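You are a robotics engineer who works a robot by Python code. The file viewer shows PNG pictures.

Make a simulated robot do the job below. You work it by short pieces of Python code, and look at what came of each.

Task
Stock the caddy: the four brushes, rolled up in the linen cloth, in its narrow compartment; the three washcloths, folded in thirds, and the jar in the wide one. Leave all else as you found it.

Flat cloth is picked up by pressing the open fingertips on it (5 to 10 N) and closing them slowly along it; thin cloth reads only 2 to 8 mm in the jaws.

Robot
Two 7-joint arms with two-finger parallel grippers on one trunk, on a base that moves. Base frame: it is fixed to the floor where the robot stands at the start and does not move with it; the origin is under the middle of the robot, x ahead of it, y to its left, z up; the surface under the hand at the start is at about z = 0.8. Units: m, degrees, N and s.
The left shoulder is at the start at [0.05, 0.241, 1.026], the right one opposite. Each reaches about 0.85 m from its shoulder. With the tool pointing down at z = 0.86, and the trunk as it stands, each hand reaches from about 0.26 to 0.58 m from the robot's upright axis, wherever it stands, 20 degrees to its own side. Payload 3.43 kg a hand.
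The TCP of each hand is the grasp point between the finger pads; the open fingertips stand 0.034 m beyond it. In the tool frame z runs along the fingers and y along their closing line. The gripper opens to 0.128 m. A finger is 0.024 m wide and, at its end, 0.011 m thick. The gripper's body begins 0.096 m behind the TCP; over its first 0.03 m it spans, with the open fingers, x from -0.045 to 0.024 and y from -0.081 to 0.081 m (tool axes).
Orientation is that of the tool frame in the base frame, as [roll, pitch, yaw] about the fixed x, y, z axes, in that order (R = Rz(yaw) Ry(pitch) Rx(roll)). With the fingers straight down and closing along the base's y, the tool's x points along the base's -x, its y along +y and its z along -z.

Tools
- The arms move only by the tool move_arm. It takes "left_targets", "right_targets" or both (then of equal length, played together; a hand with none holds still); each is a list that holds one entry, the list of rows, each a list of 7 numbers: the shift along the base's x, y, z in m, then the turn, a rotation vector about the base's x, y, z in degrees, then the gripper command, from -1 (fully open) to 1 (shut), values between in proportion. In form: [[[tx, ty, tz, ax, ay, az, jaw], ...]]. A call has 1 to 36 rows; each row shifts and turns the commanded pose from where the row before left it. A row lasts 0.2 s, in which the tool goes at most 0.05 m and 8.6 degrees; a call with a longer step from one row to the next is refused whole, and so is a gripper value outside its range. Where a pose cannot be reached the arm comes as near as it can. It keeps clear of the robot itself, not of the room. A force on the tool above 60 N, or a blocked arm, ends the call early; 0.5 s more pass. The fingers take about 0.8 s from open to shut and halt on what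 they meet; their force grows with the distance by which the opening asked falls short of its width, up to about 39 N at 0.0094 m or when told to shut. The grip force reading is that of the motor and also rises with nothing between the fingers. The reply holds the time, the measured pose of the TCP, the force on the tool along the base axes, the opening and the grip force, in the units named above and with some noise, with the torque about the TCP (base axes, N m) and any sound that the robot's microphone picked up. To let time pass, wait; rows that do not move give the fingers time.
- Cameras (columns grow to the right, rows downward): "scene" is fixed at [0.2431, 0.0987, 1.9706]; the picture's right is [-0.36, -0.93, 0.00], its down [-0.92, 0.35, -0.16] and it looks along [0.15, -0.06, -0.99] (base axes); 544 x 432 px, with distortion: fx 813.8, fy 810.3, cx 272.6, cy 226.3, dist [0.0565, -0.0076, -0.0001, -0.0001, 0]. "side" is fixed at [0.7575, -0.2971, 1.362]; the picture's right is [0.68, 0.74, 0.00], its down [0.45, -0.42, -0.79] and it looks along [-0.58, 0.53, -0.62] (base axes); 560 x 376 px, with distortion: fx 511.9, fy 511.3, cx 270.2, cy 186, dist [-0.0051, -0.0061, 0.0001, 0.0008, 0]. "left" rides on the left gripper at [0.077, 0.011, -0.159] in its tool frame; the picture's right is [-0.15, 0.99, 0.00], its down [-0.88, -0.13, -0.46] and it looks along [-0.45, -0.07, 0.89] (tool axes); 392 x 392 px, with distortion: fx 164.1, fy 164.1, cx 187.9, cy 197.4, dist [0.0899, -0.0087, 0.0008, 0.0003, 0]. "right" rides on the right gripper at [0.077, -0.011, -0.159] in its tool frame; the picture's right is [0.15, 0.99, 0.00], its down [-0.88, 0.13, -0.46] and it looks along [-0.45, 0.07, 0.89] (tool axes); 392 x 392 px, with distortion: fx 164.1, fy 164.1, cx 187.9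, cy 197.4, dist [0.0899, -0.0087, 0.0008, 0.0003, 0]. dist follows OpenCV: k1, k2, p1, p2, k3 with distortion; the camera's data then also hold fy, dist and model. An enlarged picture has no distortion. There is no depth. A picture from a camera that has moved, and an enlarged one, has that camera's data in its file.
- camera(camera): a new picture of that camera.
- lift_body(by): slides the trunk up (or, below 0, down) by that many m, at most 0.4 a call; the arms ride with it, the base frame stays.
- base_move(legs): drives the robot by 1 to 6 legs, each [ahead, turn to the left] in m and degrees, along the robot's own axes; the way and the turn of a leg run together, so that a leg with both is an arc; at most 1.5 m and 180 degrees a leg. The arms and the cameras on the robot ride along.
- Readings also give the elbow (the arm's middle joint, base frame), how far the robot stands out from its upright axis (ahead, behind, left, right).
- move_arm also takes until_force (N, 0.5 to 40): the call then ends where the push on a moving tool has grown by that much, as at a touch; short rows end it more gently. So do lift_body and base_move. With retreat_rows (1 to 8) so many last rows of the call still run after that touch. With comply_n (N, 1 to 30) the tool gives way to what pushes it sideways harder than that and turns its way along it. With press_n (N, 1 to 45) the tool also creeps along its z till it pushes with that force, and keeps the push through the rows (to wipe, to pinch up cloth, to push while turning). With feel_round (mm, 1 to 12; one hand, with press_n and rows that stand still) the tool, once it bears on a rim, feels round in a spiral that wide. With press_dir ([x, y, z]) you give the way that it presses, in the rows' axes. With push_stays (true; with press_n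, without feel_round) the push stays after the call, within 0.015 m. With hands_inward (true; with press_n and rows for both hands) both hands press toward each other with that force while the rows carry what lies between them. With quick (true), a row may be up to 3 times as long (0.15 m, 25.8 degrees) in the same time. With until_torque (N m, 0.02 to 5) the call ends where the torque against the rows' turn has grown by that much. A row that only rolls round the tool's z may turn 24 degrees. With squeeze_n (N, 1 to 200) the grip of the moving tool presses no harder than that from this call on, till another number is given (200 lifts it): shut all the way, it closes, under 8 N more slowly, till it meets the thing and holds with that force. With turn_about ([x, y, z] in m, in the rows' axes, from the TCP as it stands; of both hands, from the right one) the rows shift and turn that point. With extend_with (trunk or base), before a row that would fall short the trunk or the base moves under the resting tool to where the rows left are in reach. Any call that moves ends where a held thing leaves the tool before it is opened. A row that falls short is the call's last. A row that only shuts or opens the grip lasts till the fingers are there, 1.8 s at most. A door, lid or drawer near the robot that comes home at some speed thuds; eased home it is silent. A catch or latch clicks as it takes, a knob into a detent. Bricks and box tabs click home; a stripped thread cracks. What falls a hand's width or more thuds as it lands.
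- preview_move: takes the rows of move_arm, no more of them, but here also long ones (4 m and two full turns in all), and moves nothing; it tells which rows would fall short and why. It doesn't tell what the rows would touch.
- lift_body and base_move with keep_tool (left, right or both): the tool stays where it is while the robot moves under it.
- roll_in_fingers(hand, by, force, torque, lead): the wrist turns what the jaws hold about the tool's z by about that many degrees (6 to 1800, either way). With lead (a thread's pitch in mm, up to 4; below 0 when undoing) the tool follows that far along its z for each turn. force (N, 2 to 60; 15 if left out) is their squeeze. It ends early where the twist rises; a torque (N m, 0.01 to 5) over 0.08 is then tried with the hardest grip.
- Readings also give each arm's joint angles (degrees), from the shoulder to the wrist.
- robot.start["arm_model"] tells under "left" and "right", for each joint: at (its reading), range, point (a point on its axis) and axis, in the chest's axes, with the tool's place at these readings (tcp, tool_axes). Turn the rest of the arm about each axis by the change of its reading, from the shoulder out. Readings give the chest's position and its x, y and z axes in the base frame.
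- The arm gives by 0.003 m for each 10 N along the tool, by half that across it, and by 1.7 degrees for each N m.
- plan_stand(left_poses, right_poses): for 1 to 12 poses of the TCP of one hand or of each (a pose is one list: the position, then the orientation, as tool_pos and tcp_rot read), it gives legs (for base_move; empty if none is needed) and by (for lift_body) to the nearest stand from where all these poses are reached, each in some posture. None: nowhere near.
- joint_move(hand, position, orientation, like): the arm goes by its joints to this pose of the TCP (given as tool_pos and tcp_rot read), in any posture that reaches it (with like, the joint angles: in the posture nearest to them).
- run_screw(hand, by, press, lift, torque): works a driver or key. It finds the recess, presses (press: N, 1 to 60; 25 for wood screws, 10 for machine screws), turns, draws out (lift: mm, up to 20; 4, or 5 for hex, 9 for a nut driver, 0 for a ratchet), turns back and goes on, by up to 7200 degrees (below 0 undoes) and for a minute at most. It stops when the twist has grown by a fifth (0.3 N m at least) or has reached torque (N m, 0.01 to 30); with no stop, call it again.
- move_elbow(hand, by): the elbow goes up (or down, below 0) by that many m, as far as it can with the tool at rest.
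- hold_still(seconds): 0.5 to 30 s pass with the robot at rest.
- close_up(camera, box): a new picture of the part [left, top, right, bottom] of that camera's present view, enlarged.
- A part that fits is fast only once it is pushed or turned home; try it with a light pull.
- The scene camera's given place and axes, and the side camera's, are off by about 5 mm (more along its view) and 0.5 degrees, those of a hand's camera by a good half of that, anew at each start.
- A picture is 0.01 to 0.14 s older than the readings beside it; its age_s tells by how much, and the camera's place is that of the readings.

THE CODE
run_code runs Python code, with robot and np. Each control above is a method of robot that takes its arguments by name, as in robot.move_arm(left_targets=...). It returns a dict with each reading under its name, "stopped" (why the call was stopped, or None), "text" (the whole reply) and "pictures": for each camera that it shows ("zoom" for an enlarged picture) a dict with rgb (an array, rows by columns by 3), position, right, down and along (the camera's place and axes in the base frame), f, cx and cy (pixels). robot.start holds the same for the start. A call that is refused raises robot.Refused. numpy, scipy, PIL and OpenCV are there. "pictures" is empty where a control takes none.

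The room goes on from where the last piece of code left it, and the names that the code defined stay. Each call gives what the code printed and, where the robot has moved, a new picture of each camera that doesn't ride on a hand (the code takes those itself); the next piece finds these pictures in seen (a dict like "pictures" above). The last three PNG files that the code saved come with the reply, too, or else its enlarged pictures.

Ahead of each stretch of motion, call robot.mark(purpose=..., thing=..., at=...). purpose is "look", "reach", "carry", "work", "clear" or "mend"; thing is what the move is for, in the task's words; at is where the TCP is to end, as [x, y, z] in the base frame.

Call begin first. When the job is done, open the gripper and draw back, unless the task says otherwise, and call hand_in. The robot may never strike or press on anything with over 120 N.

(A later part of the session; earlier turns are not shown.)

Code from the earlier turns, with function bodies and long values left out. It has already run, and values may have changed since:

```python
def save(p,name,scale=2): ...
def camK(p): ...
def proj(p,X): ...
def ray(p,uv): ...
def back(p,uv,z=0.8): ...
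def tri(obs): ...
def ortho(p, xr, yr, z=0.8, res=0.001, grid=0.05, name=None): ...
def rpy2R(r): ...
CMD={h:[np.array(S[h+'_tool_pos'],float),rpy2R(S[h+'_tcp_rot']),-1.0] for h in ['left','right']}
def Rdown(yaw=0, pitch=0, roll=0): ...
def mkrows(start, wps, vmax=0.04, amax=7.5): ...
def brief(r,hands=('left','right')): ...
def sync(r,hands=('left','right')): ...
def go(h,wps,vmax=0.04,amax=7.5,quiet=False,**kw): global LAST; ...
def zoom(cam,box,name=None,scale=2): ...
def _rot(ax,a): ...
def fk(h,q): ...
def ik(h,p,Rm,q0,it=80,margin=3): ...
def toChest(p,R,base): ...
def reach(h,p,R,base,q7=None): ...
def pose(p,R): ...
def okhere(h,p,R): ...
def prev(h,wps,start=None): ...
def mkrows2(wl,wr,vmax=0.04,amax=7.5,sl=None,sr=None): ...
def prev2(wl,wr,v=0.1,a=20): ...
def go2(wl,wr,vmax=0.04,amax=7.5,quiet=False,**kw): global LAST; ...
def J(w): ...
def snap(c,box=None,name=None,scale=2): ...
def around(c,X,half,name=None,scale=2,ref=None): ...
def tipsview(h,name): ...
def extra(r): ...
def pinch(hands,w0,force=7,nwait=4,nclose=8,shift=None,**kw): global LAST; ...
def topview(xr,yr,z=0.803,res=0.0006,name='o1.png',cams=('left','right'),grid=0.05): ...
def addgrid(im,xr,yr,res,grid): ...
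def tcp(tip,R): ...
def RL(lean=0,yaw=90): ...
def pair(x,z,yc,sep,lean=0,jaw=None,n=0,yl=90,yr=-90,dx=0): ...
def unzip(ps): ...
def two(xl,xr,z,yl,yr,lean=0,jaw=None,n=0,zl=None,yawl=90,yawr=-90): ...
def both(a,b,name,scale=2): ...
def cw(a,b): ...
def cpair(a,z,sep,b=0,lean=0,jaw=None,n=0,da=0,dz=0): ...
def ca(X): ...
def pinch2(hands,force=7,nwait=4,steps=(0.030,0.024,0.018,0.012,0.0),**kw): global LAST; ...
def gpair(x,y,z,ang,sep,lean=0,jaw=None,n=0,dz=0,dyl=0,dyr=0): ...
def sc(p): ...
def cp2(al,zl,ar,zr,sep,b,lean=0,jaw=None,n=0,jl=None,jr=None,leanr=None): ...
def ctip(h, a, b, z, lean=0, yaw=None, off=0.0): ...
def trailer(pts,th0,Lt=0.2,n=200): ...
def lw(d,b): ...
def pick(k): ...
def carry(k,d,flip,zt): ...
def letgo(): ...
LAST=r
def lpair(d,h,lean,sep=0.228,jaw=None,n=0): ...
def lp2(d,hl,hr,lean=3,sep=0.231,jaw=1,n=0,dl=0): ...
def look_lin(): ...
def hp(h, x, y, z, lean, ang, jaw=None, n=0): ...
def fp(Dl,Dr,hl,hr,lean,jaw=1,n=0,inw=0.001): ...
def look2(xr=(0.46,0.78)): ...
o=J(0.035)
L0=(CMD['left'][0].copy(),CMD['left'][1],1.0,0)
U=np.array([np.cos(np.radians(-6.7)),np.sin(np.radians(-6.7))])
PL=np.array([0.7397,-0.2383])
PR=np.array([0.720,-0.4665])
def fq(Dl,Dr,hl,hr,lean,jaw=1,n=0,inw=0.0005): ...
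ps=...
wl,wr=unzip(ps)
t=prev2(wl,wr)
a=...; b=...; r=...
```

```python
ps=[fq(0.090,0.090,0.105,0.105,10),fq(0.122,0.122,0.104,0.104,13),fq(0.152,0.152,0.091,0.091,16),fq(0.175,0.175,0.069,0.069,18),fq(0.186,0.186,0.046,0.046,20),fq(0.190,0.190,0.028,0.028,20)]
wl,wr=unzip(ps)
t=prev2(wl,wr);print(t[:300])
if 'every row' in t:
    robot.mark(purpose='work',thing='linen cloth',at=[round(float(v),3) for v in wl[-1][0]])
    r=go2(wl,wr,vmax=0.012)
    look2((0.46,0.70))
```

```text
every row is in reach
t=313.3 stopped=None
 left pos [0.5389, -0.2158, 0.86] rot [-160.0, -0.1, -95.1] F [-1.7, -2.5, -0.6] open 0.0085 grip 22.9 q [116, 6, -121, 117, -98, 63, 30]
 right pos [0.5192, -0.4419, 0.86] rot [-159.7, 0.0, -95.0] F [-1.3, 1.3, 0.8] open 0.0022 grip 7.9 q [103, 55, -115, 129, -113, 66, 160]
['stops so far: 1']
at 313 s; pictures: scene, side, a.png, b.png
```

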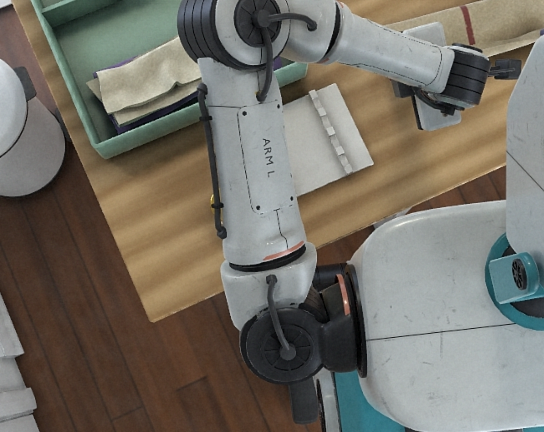

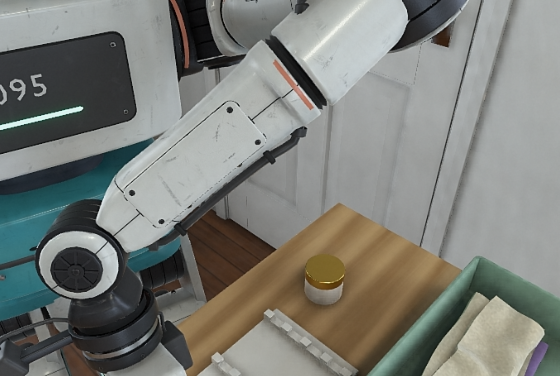

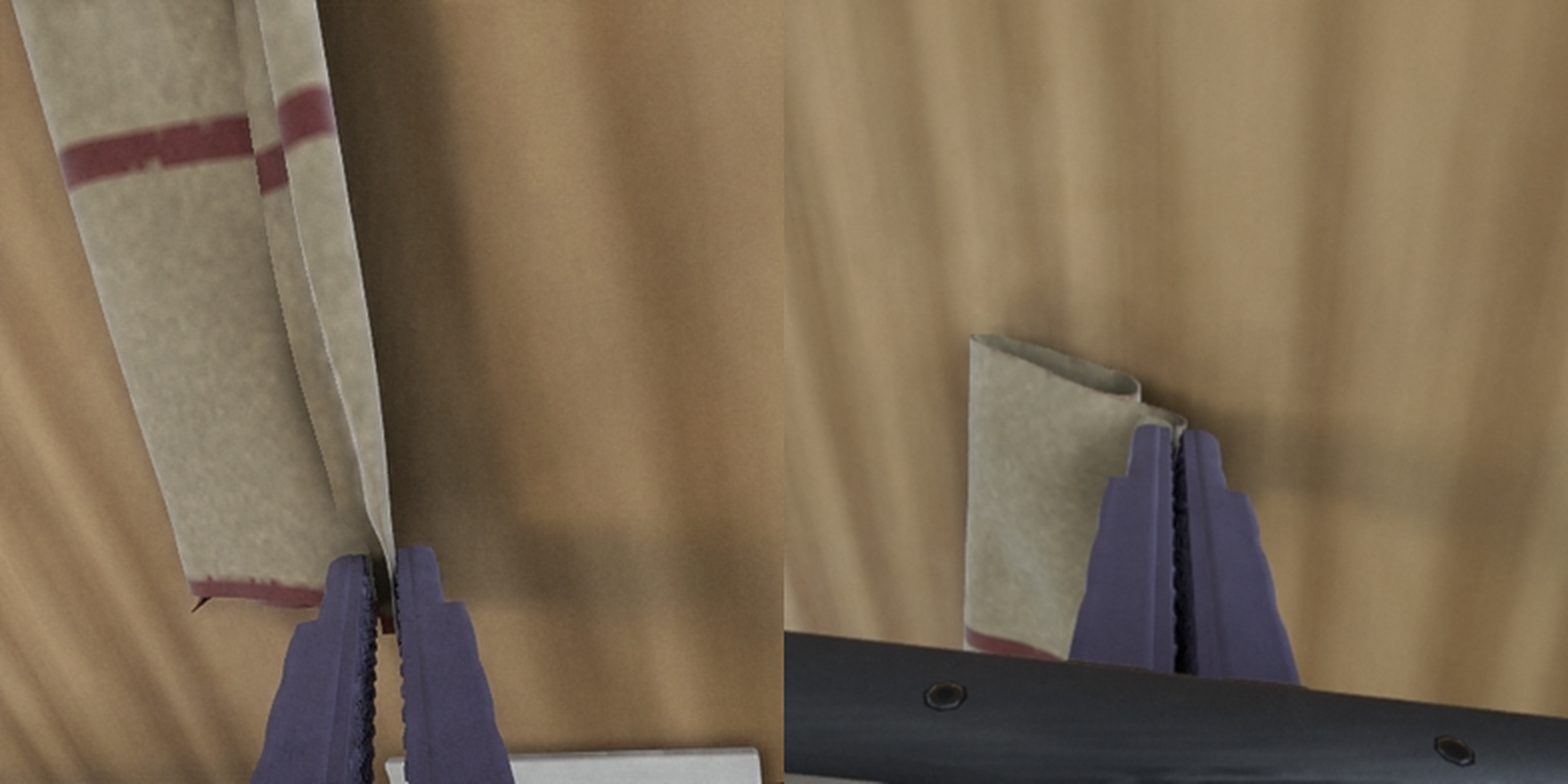

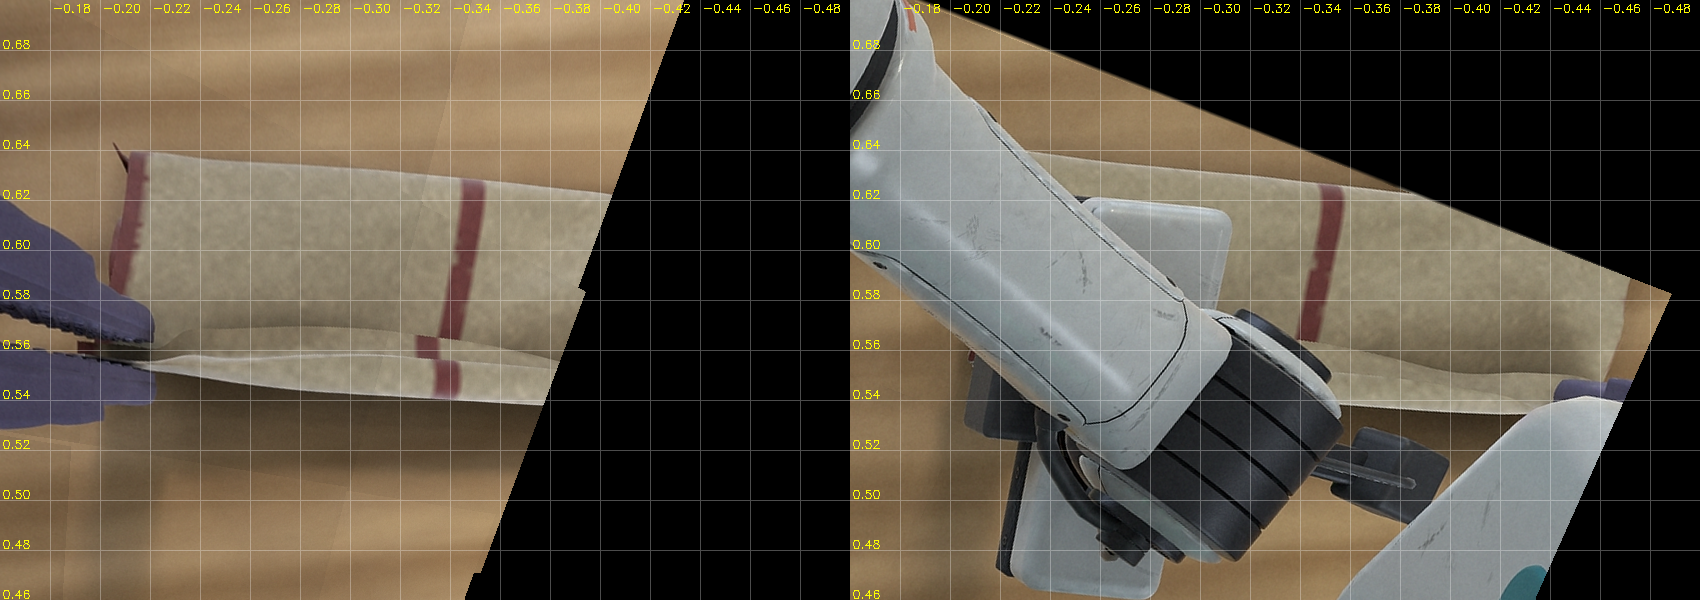

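```python
ps=[fq(0.197,0.197,0.020,0.020,20),fq(0.201,0.201,0.009,0.009,20)]
wl,wr=unzip(ps)
t=prev2(wl,wr);print(t[:300])
if 'every row' in t:
    robot.mark(purpose='work',thing='linen cloth',at=[round(float(v),3) for v in wl[-1][0]])
    r=go2(wl,wr,vmax=0.005)
    look2((0.46,0.70))
    c=zoom('right',[140,140,220,220],'c.png',2)
```

```text
every row is in reach
t=315.0 stopped=None
 left pos [0.5286, -0.2144, 0.8402] rot [-160.0, -0.1, -95.1] F [-2.2, -2.1, -2.2] open 0.0085 grip 22.5 q [113, 4, -123, 118, -102, 62, 34]
 right pos [0.5088, -0.4409, 0.8404] rot [-159.7, 0.0, -95.0] F [0.7, 1.6, -0.1] open 0.0022 grip 7.5 q [101, 55, -117, 130, -117, 65, 163]
['stops so far: 1']
at 315 s; pictures: scene, side, a.png, b.png, c.png
```

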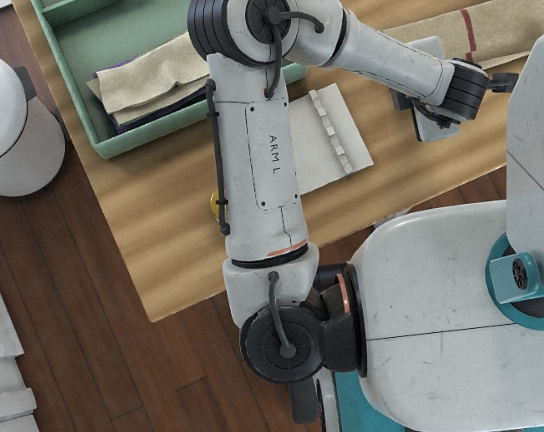

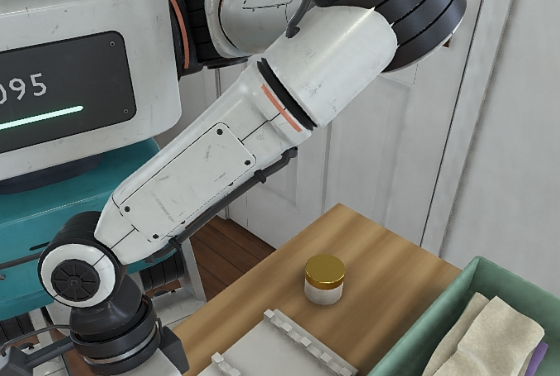

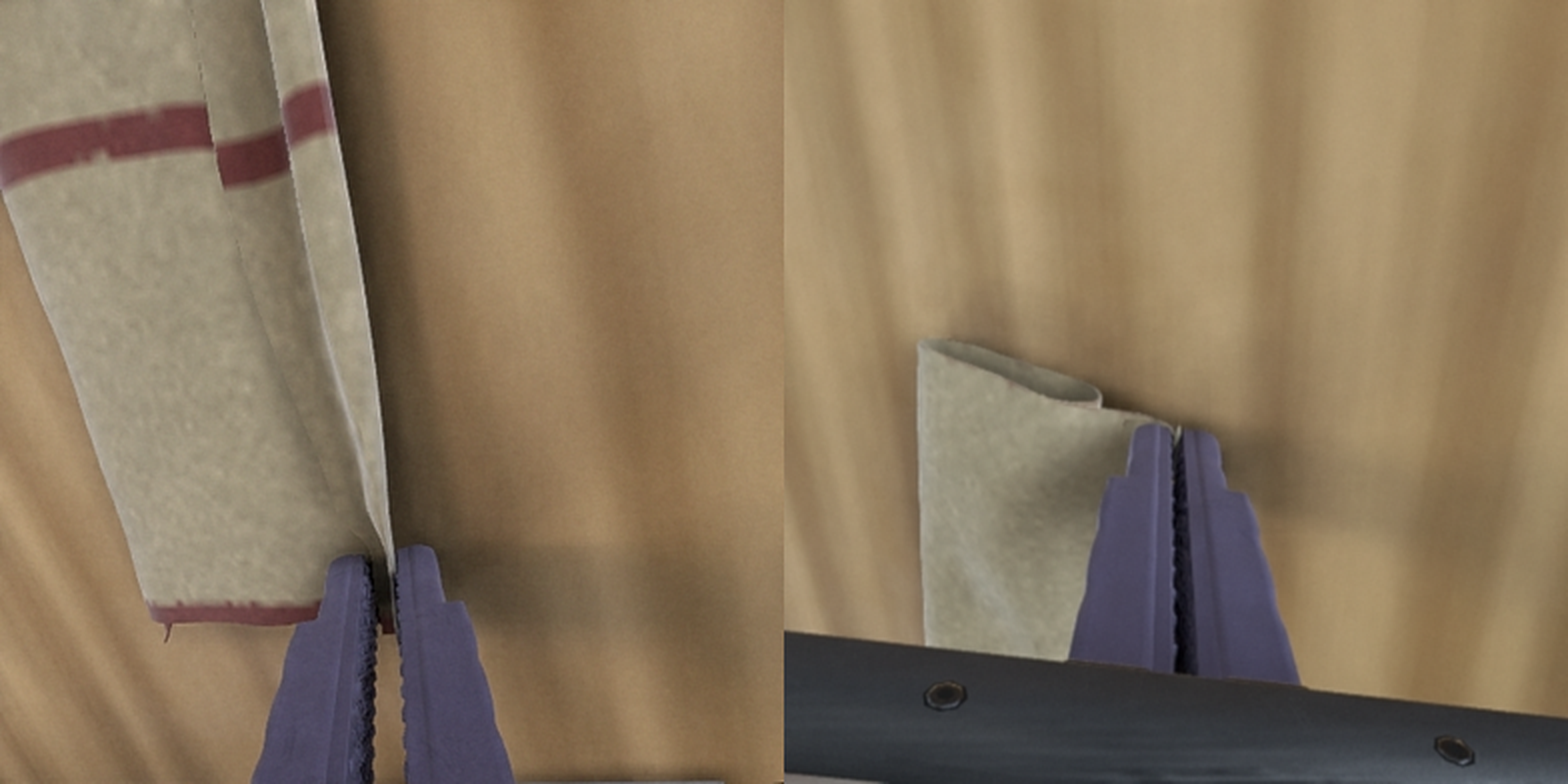

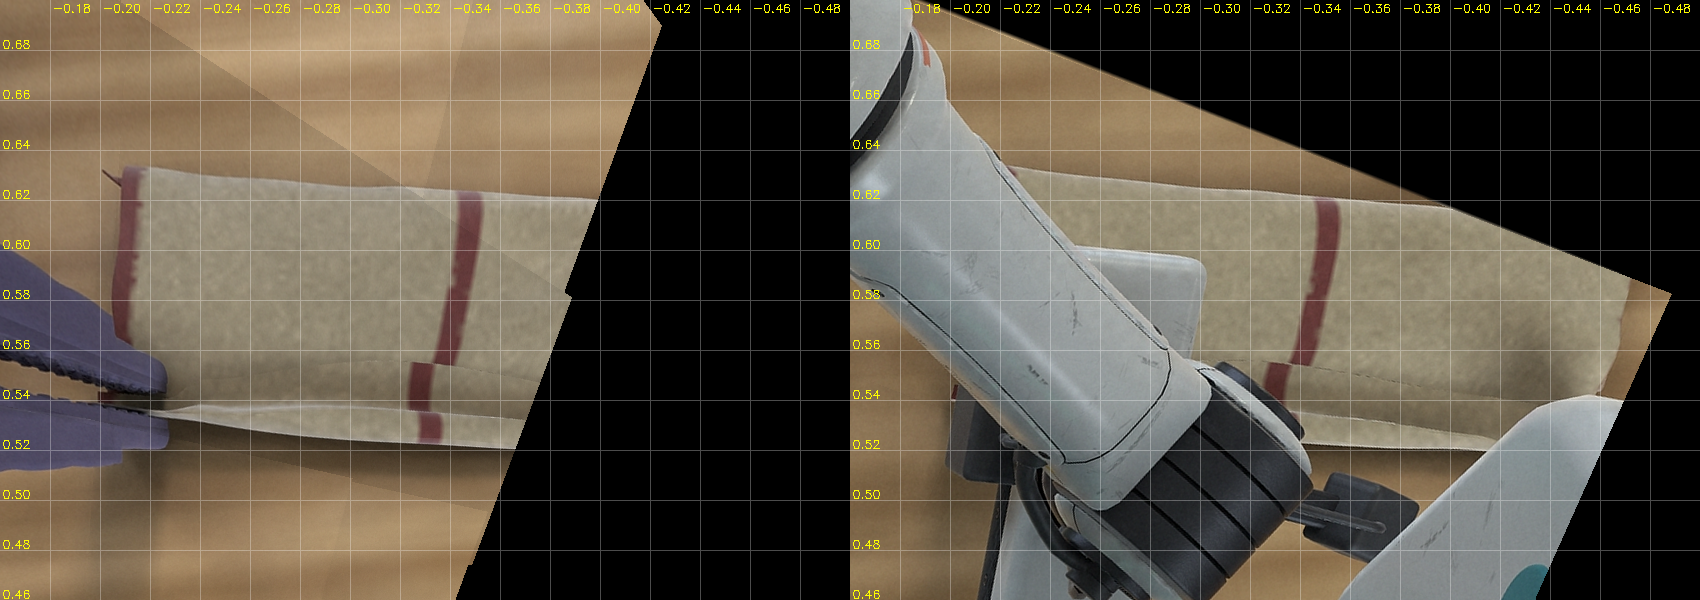

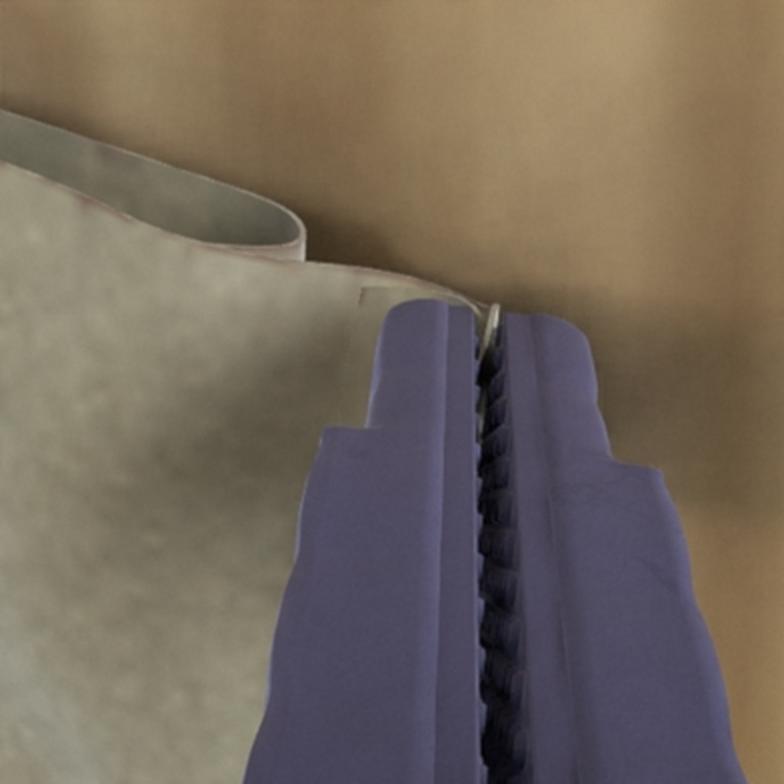

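```python
robot.mark(purpose='clear',thing='linen cloth',at=[0.50,-0.22,0.89])
ps=[fq(0.204,0.204,0.009,0.009,20,jaw=J(0.016),n=2),fq(0.208,0.208,0.010,0.010,20,jaw=J(0.024),n=2),fq(0.222,0.222,0.024,0.024,16,jaw=J(0.028),n=3),fq(0.225,0.225,0.06,0.06,10,jaw=J(0.035))]
wl,wr=unzip(ps)
r=go2(wl,wr,vmax=0.02,quiet=True)
wl=[hp('left',0.54,-0.26,0.895,5,-4,J(0.07)),hp('left',0.582,-0.325,0.895,3,-4,J(0.10))]
wr=[hp('right',0.52,-0.52,0.90,5,-5,J(0.035)),hp('right',0.56,-0.62,0.93,3,-5,J(0.035))]
t=prev2(wl,wr);print(t[:400])
if 'every row' in t:
    robot.mark(purpose='reach',thing='linen roll',at=[0.585,-0.33,0.84])
    r=go2(wl,wr,vmax=0.04)
    a=snap('left');b=snap('right');both(a,b,'a.png',2)
    topview((0.44,0.70),(-0.52,-0.16),z=0.812,res=0.0004,name='b.png',cams=('left','scene'),grid=0.02)
```

```text
['stops so far: 1']
every row is in reach
t=319.0 stopped=None
 left pos [0.58, -0.3251, 0.9281] rot [-177.1, -0.1, -93.9] F [0.0, -1.7, -1.9] open 0.0998 grip 0.1 q [109, -4, -108, 75, -69, 77, -6]
 right pos [0.5584, -0.619, 0.9638] rot [-176.9, 0.1, -95.1] F [-2.0, -0.2, -0.3] open 0.0352 grip 0.2 q [114, 57, -111, 88, -78, 87, 109]
['stops so far: 1']
at 319 s; pictures: scene, side, a.png, b.png
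```

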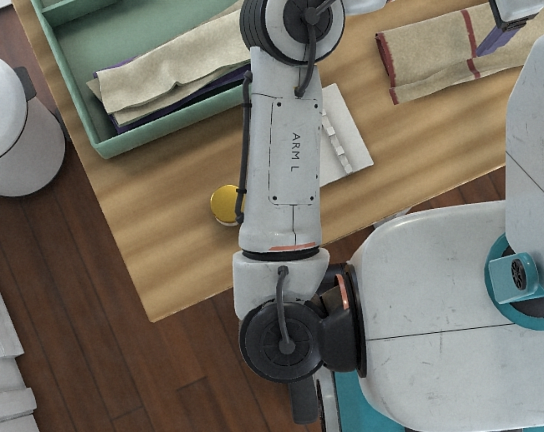

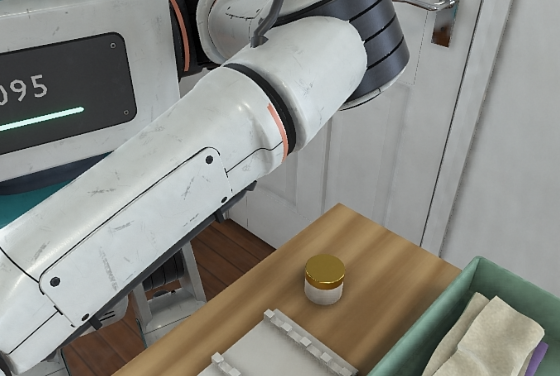

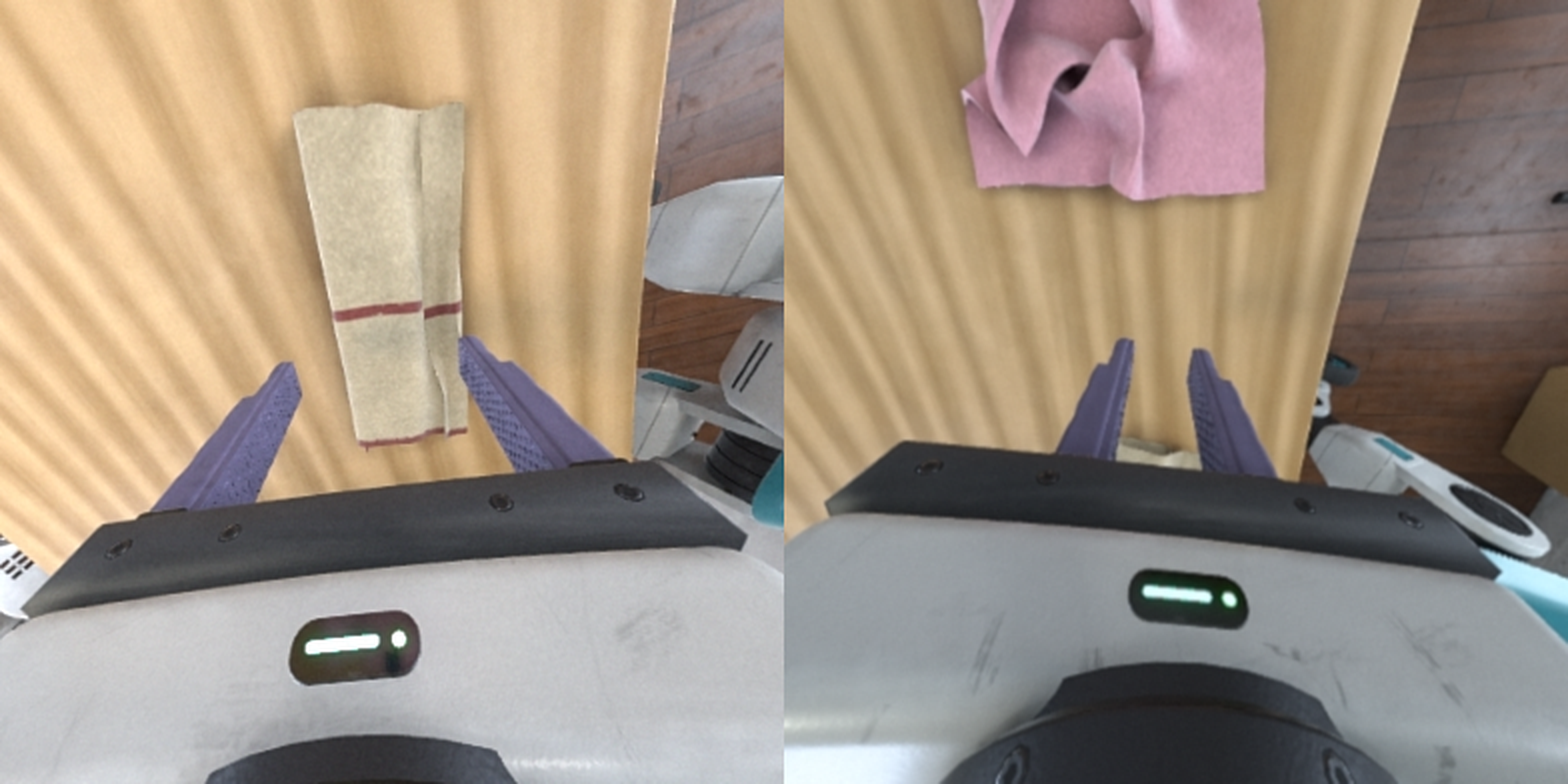

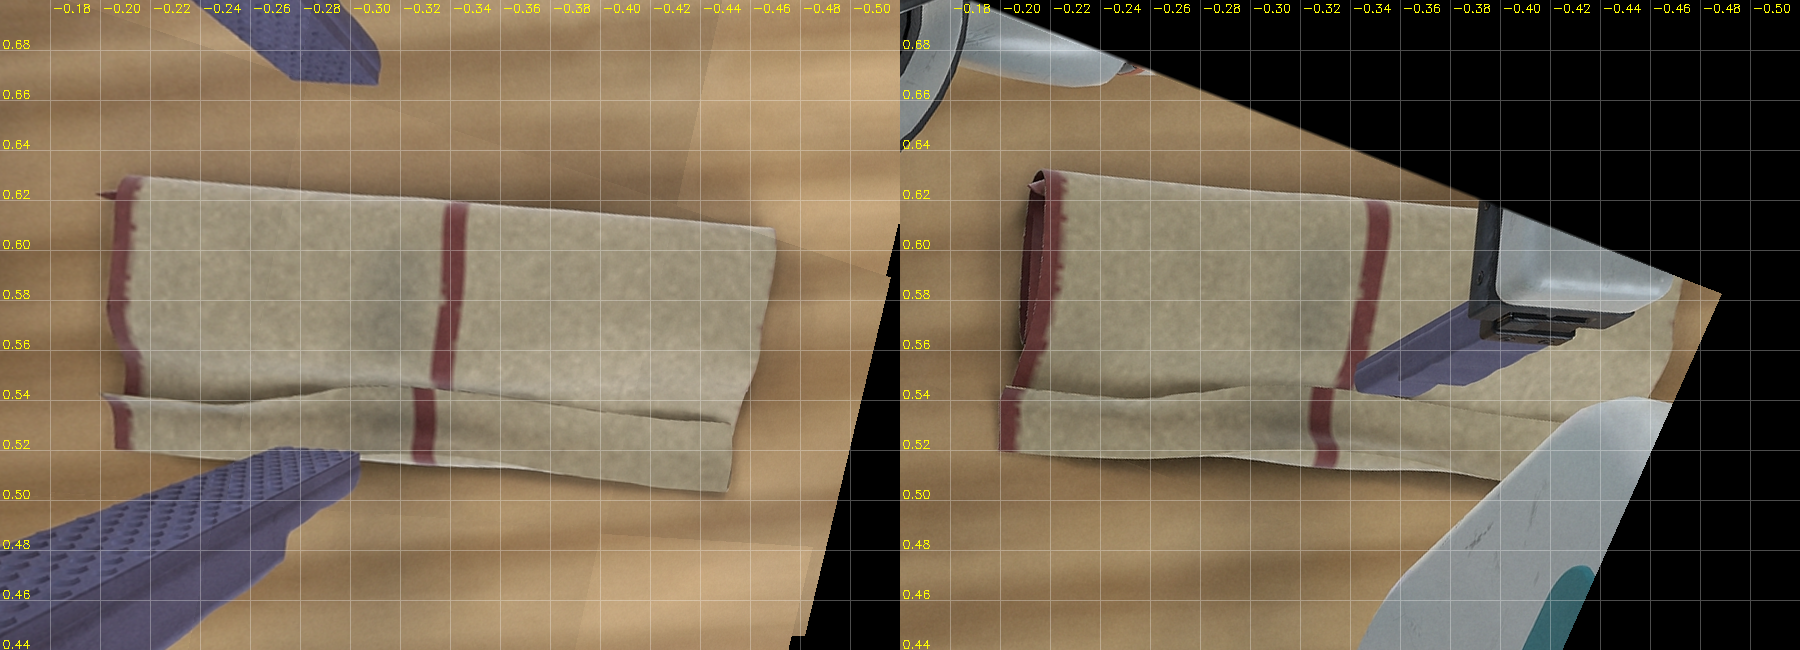

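```python
for a_,z_ in ((0.27,0.81),(0.285,0.85),(0.31,0.885)):
  for ln in (0,4,8,12,16,22):
    P=cw(a_,0)
    w=[hp('left',0.6,-0.2,0.97,5,0,0),hp('left',0.8,0.07,0.97,ln,3.2,0),hp('left',P[0],P[1],z_,ln,3.2,0)]
    print(a_,z_,ln,prev('left',w)[:330].replace('\n',' '))
print(LAST['text'])
```

```text
0.27 0.81 0 left hand would fall short: row 6 (row 6: the arm is stretched; short by 0.007 m and 0.0 degrees; no clear posture reaches the last pose from here; it does with the base 0.1 m ahead and 0.0 to the left; it does with the tool turned by [1.0, -15.0, 0.0] degrees about the base axes; with extend_with the robot looks for a place fro
0.27 0.81 4 every row is in reach
0.27 0.81 8 every row is in reach
0.27 0.81 12 every row is in reach
0.27 0.81 16 every row is in reach
0.27 0.81 22 every row is in reach
0.285 0.85 0 left hand would fall short: row 6 (row 6: the arm is stretched; short by 0.028 m and 0.0 degrees; no clear posture reaches the last pose from here; it does with the base 0.1 m ahead and 0.0 to the left; it does with the tool turned by [1.0, -15.0, 0.0] degrees about the base axes; with extend_with the robot looks for a place fro
0.285 0.85 4 every row is in reach
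0.285 0.85 8 every row is in reach
0.285 0.85 12 every row is in reach
0.285 0.85 16 every row is in reach
0.285 0.85 22 every row is in reach
0.31 0.885 0 left hand would fall short: row 5 (row 5: the arm is stretched; short by 0.056 m and 0.0 degrees; no clear posture reaches the last pose from here; it does with the base 0.1 m ahead and 0.0 to the left; it does with the tool turned by [2.0, -30.0, 0.0] degrees about the base axes; with extend_with the robot looks for a place fro
0.31 0.885 4 left hand would fall short: row 5 (row 5: joint 4 at its end (1 is at the shoulder); short by 0.031 m and 0.0 degrees; no clear posture reaches the last pose from here; it does with the base 0.1 m ahead and 0.0 to the left; it does with the tool turned by [2.0, -30.0, 0.0] degrees about the base axes; with extend_with the robot 
0.31 0.885 8 left hand would fall short: row 5 (row 5: the arm is stretched; short by 0.006 m and 0.0 degrees; no clear posture reaches the last pose from here; it does with the base 0.1 m ahead and 0.0 to the left; it does with the tool turned by [1.0, -15.0, 0.0] degrees about the base axes; with extend_with the robot looks for a place fro
0.31 0.885 12 every row is in reach
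0.31 0.885 16 every row is in reach
0.31 0.885 22 every row is in reach
clock: 319.0
left_tool_pos: [0.58, -0.3251, 0.9281]
left_tcp_rot: [-177.1, -0.1, -93.9]
left_wrist_force: [0.0, -1.7, -1.9]
left_ft_torque: [0.12, 0.06, -0.05]
left_opening: 0.0998
left_finger_force: 0.1
left_joint angles: [108.9, -4.0, -107.9, 74.9, -69.1, 77.1, -6.2]
left_elbow: [0.535, -0.031, 1.221]
right_tool_pos: [0.5584, -0.619, 0.9638]
right_tcp_rot: [-176.9, 0.1, -95.1]
right_wrist_force: [-2.0, -0.2, -0.3]
right_ft_torque: [0.0, -0.22, 0.06]
right_opening: 0.0352
right_finger_force: 0.2
right_joint angles: [113.7, 57.2, -110.6, 87.6, -78.4, 87.2, 109.4]
right_elbow: [0.25, -0.673, 1.194]
left joints allow a turn about the tool's z of: [160.0, -190.0]
right joints allow a turn about the tool's z of: [60.0, -280.0]
trunk travel left (down, up): [-0.299, 0.102]
robot x, y, heading: [0.1542, -0.1413, -13.8]
stands out: [0.57, 0.28, 0.3, 0.56]
chest position: [0.1534, -0.1432, 1.1271]
chest axes: [[0.9708, -0.2399, -0.0001], [0.2399, 0.9708, -0.0001], [0.0001, 0.0001, 1.0]]
stops so far: 1
at 319 s; pictures: scene, side
```

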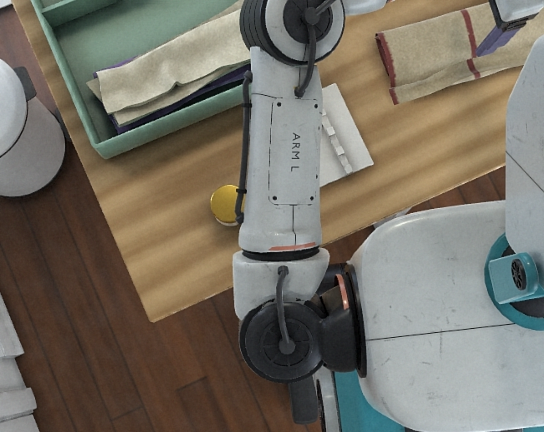

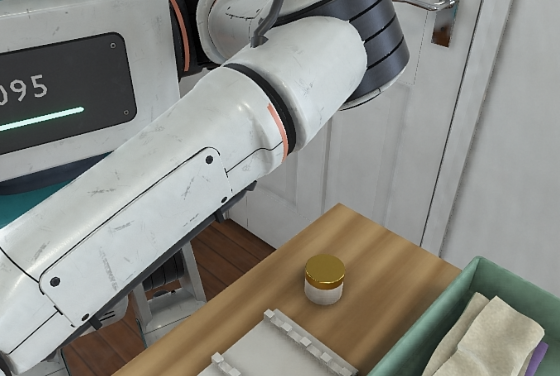

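```python
o=J(0.083)
robot.mark(purpose='reach',thing='linen roll',at=[0.587,-0.335,0.84])
r=go('left',[hp('left',0.587,-0.335,0.84,0,-4.6,o),hp('left',0.587,-0.335,0.8055,0,-4.6,o,4)],vmax=0.025)
a=zoom('left',[90,40,290,240])
P=CMD['left']
r=go('left',[(P[0],P[1],J(w),1) for w in (0.076,0.069,0.062,0.055,0.048,0.041,0.034,0.027,0.0,0.0,0.0)])
b=zoom('left',[90,40,290,240]);both(a,b,'a.png',2)
topview((0.44,0.70),(-0.52,-0.16),z=0.812,res=0.0004,name='b.png',cams=('left','scene'),grid=0.02)
```

```text
t=320.7 stopped=None
 left pos [0.587, -0.3353, 0.839] rot [-180.0, -0.2, -94.8] F [-0.4, -1.0, -1.4] open 0.0828 grip 0.0 q [98, -8, -112, 67, -73, 72, -10]
t=325.6 stopped=None
 left pos [0.5872, -0.3359, 0.8468] rot [-179.6, 0.0, -94.7] F [1.1, -0.9, 14.7] open 0.0163 grip 33.5 q [99, -8, -113, 67, -72, 72, -10]
at 326 s; pictures: scene, side, a.png, b.png
```

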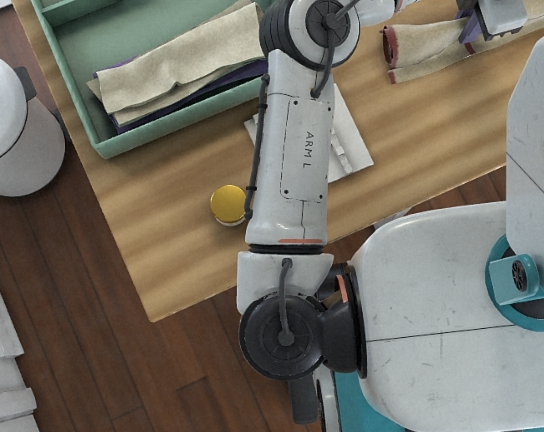

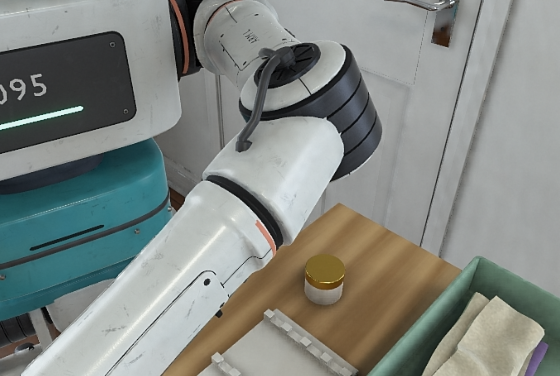

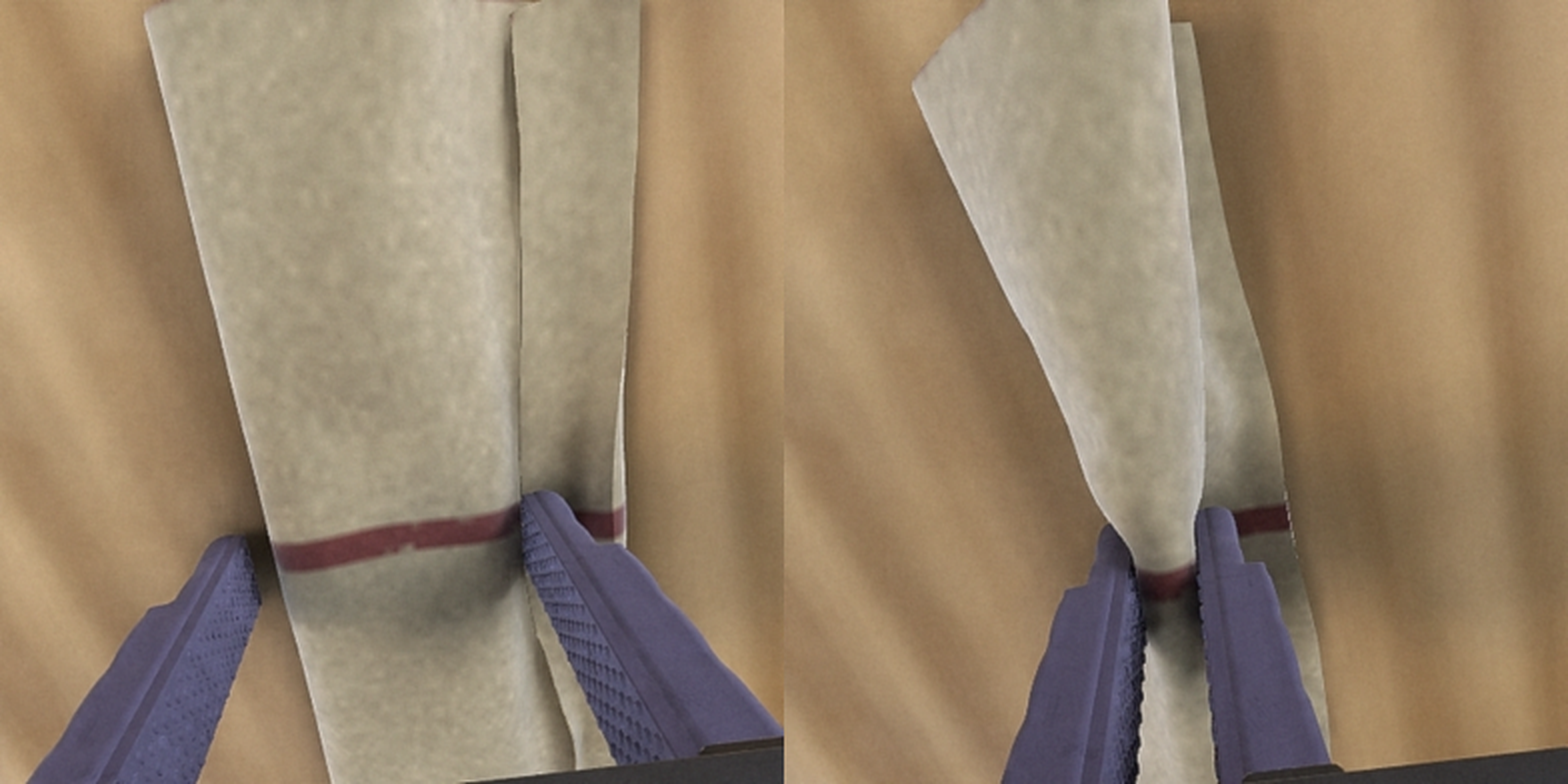

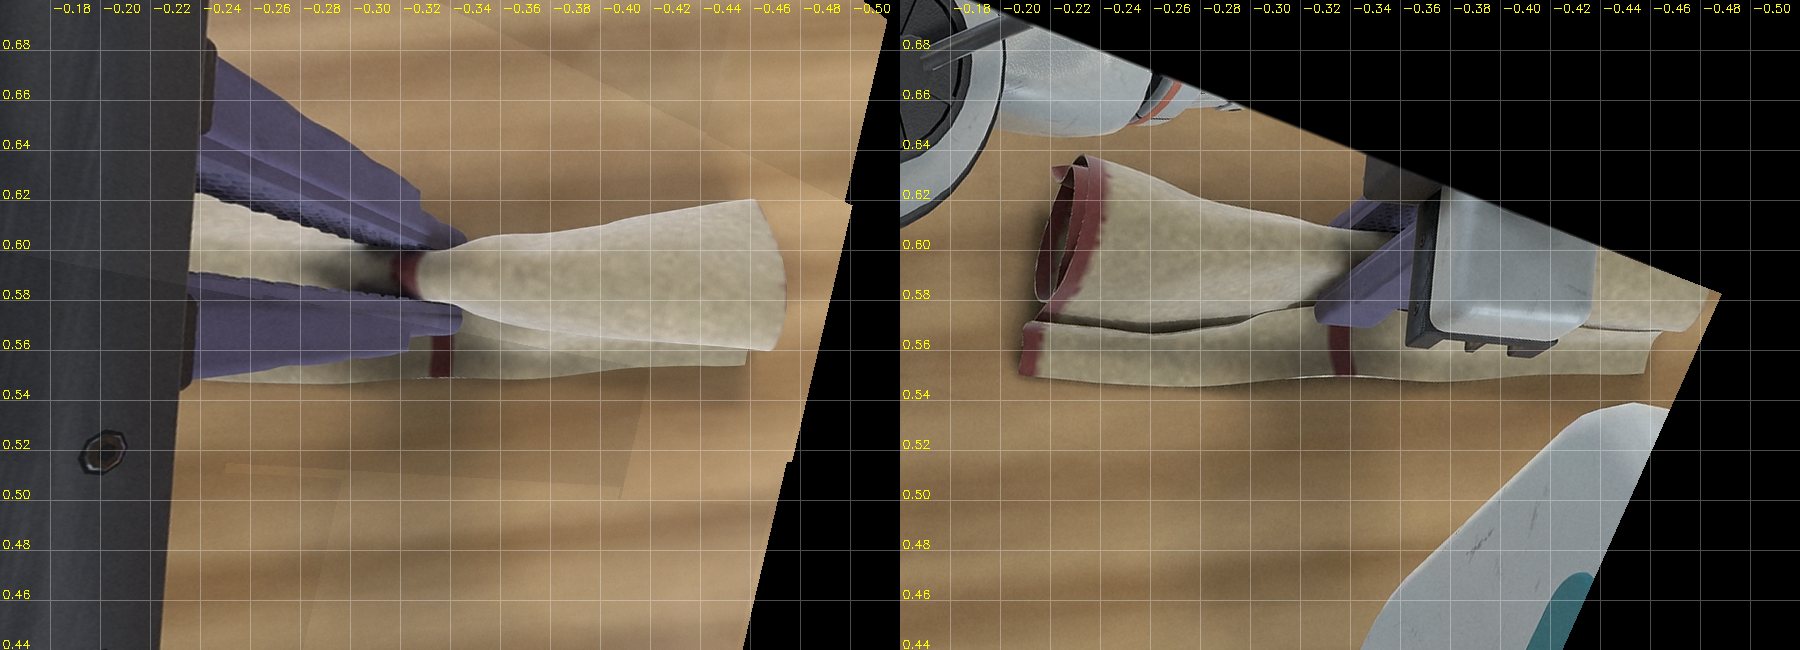

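```python
robot.mark(purpose='carry',thing='linen roll with the four brushes',at=[0.87,0.086,0.85])
r=go('left',[hp('left',0.587,-0.335,0.83,0,-4.6,1.0,4),hp('left',0.592,-0.325,0.885,0,-4,1.0,4),hp('left',0.61,-0.29,0.935,1,-3,1.0,3)],vmax=0.025)
a=snap('left');b=around('scene',(0.61,-0.29,0.92),85)
save(a,'a.png',2);save(b,'b.png',2)
c=zoom('left',[120,0,280,160],'c.png',2)
```

```text
t=328.7 stopped=None
 left pos [0.6096, -0.2895, 0.9693] rot [-179.1, 0.0, -93.2] F [-0.3, -0.8, -2.2] open 0.0155 grip 30.6 q [111, 2, -106, 74, -66, 82, -12]
at 329 s; pictures: scene, side, a.png, b.png, c.png
```

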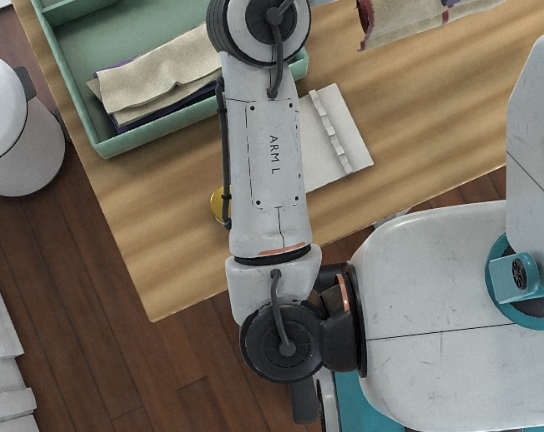

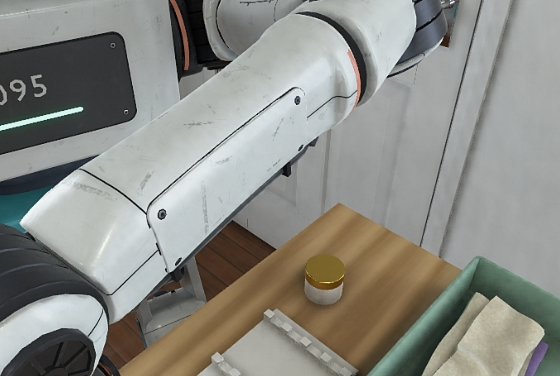

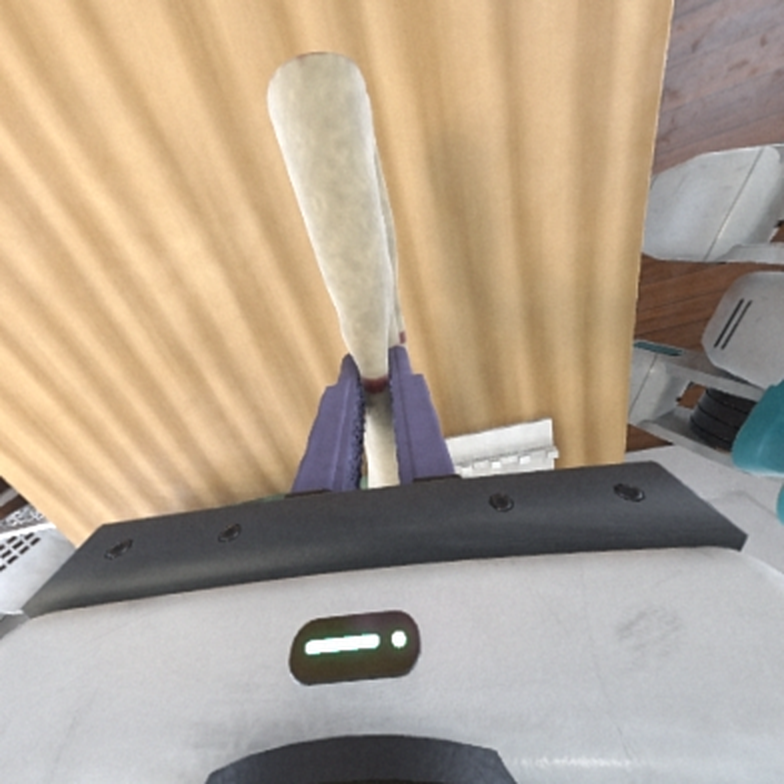

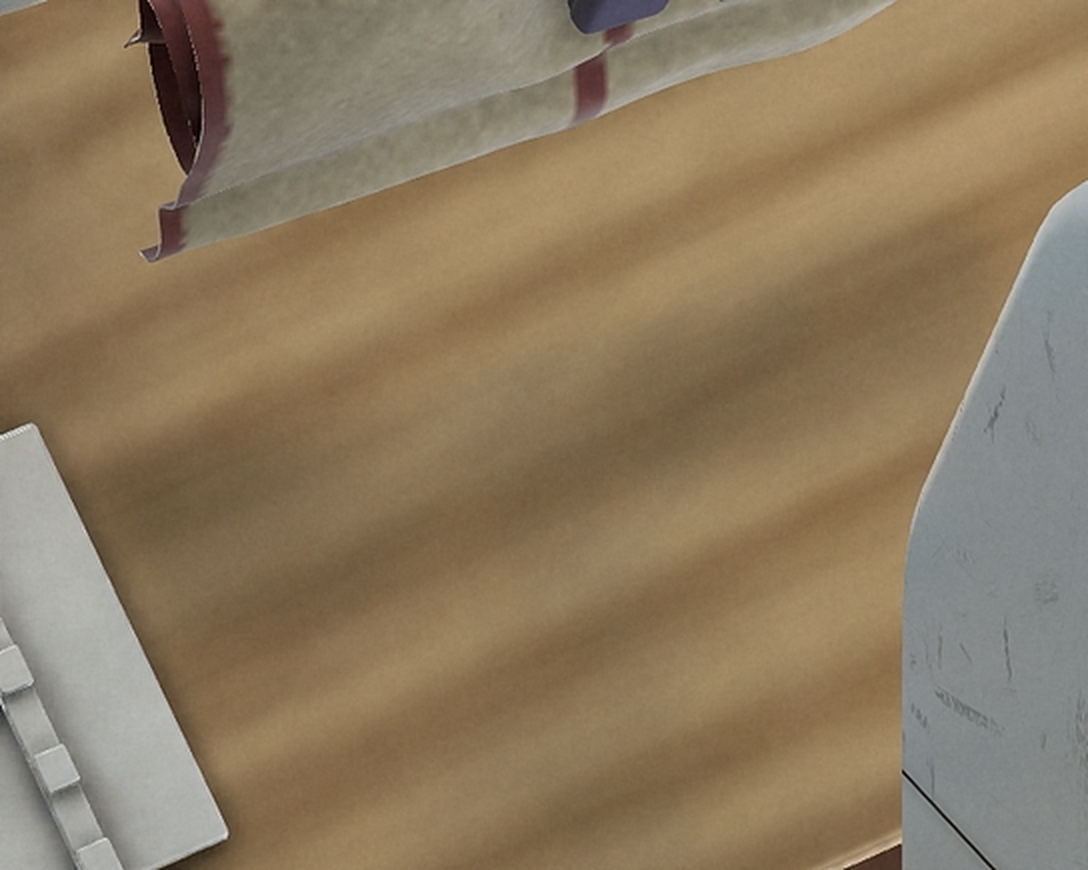

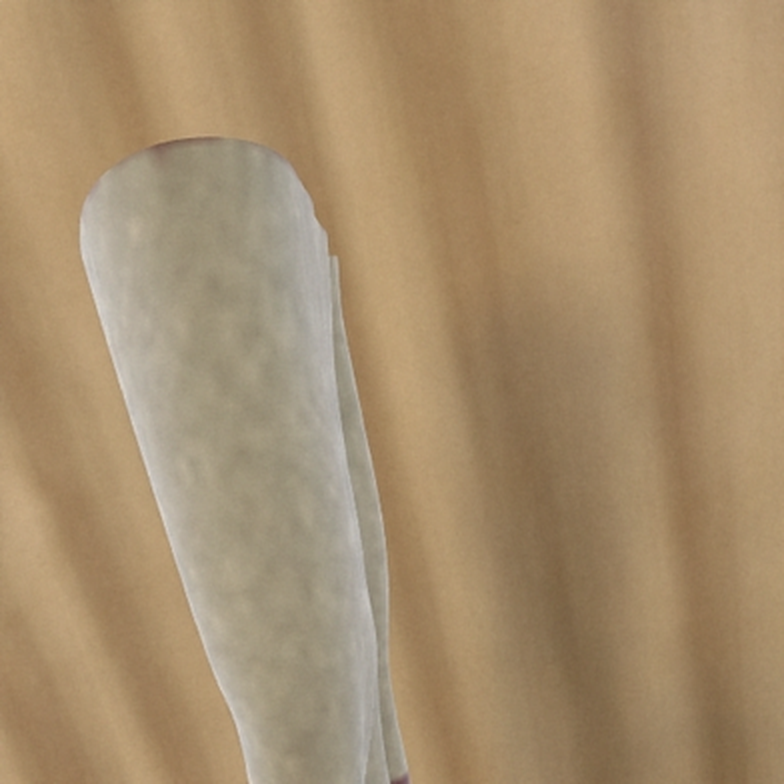

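```python
def cl(a,b,z,lean,jaw=None,n=0,ang=3.2):
    P=cw(a,b);return hp('left',P[0],P[1],z,lean,ang,jaw,n)
w=[hp('left',0.66,-0.18,0.95,2,-1,1.0),hp('left',0.76,-0.02,0.955,5,2,1.0),cl(0.255,-0.005,0.945,9,1.0),cl(0.285,0.0,0.925,10,1.0,3)]
t=prev('left',w);print(t[:300])
if 'every row' in t:
    r=go('left',w,vmax=0.03)
    a=snap('left');save(a,'a.png',2)
    topview((0.74,1.0),(-0.12,0.30),z=0.868,res=0.0005,name='b.png',cams=('left','scene'),grid=0.02)
```

```text
every row is in reach
t=333.8 stopped=None
 left pos [0.8828, 0.0859, 0.9577] rot [-169.8, -0.1, -86.9] F [0.1, -1.3, -0.8] open 0.0153 grip 30.7 q [104, 34, -112, 42, -76, 80, -67]
at 335 s; pictures: scene, side, a.png, b.png
```

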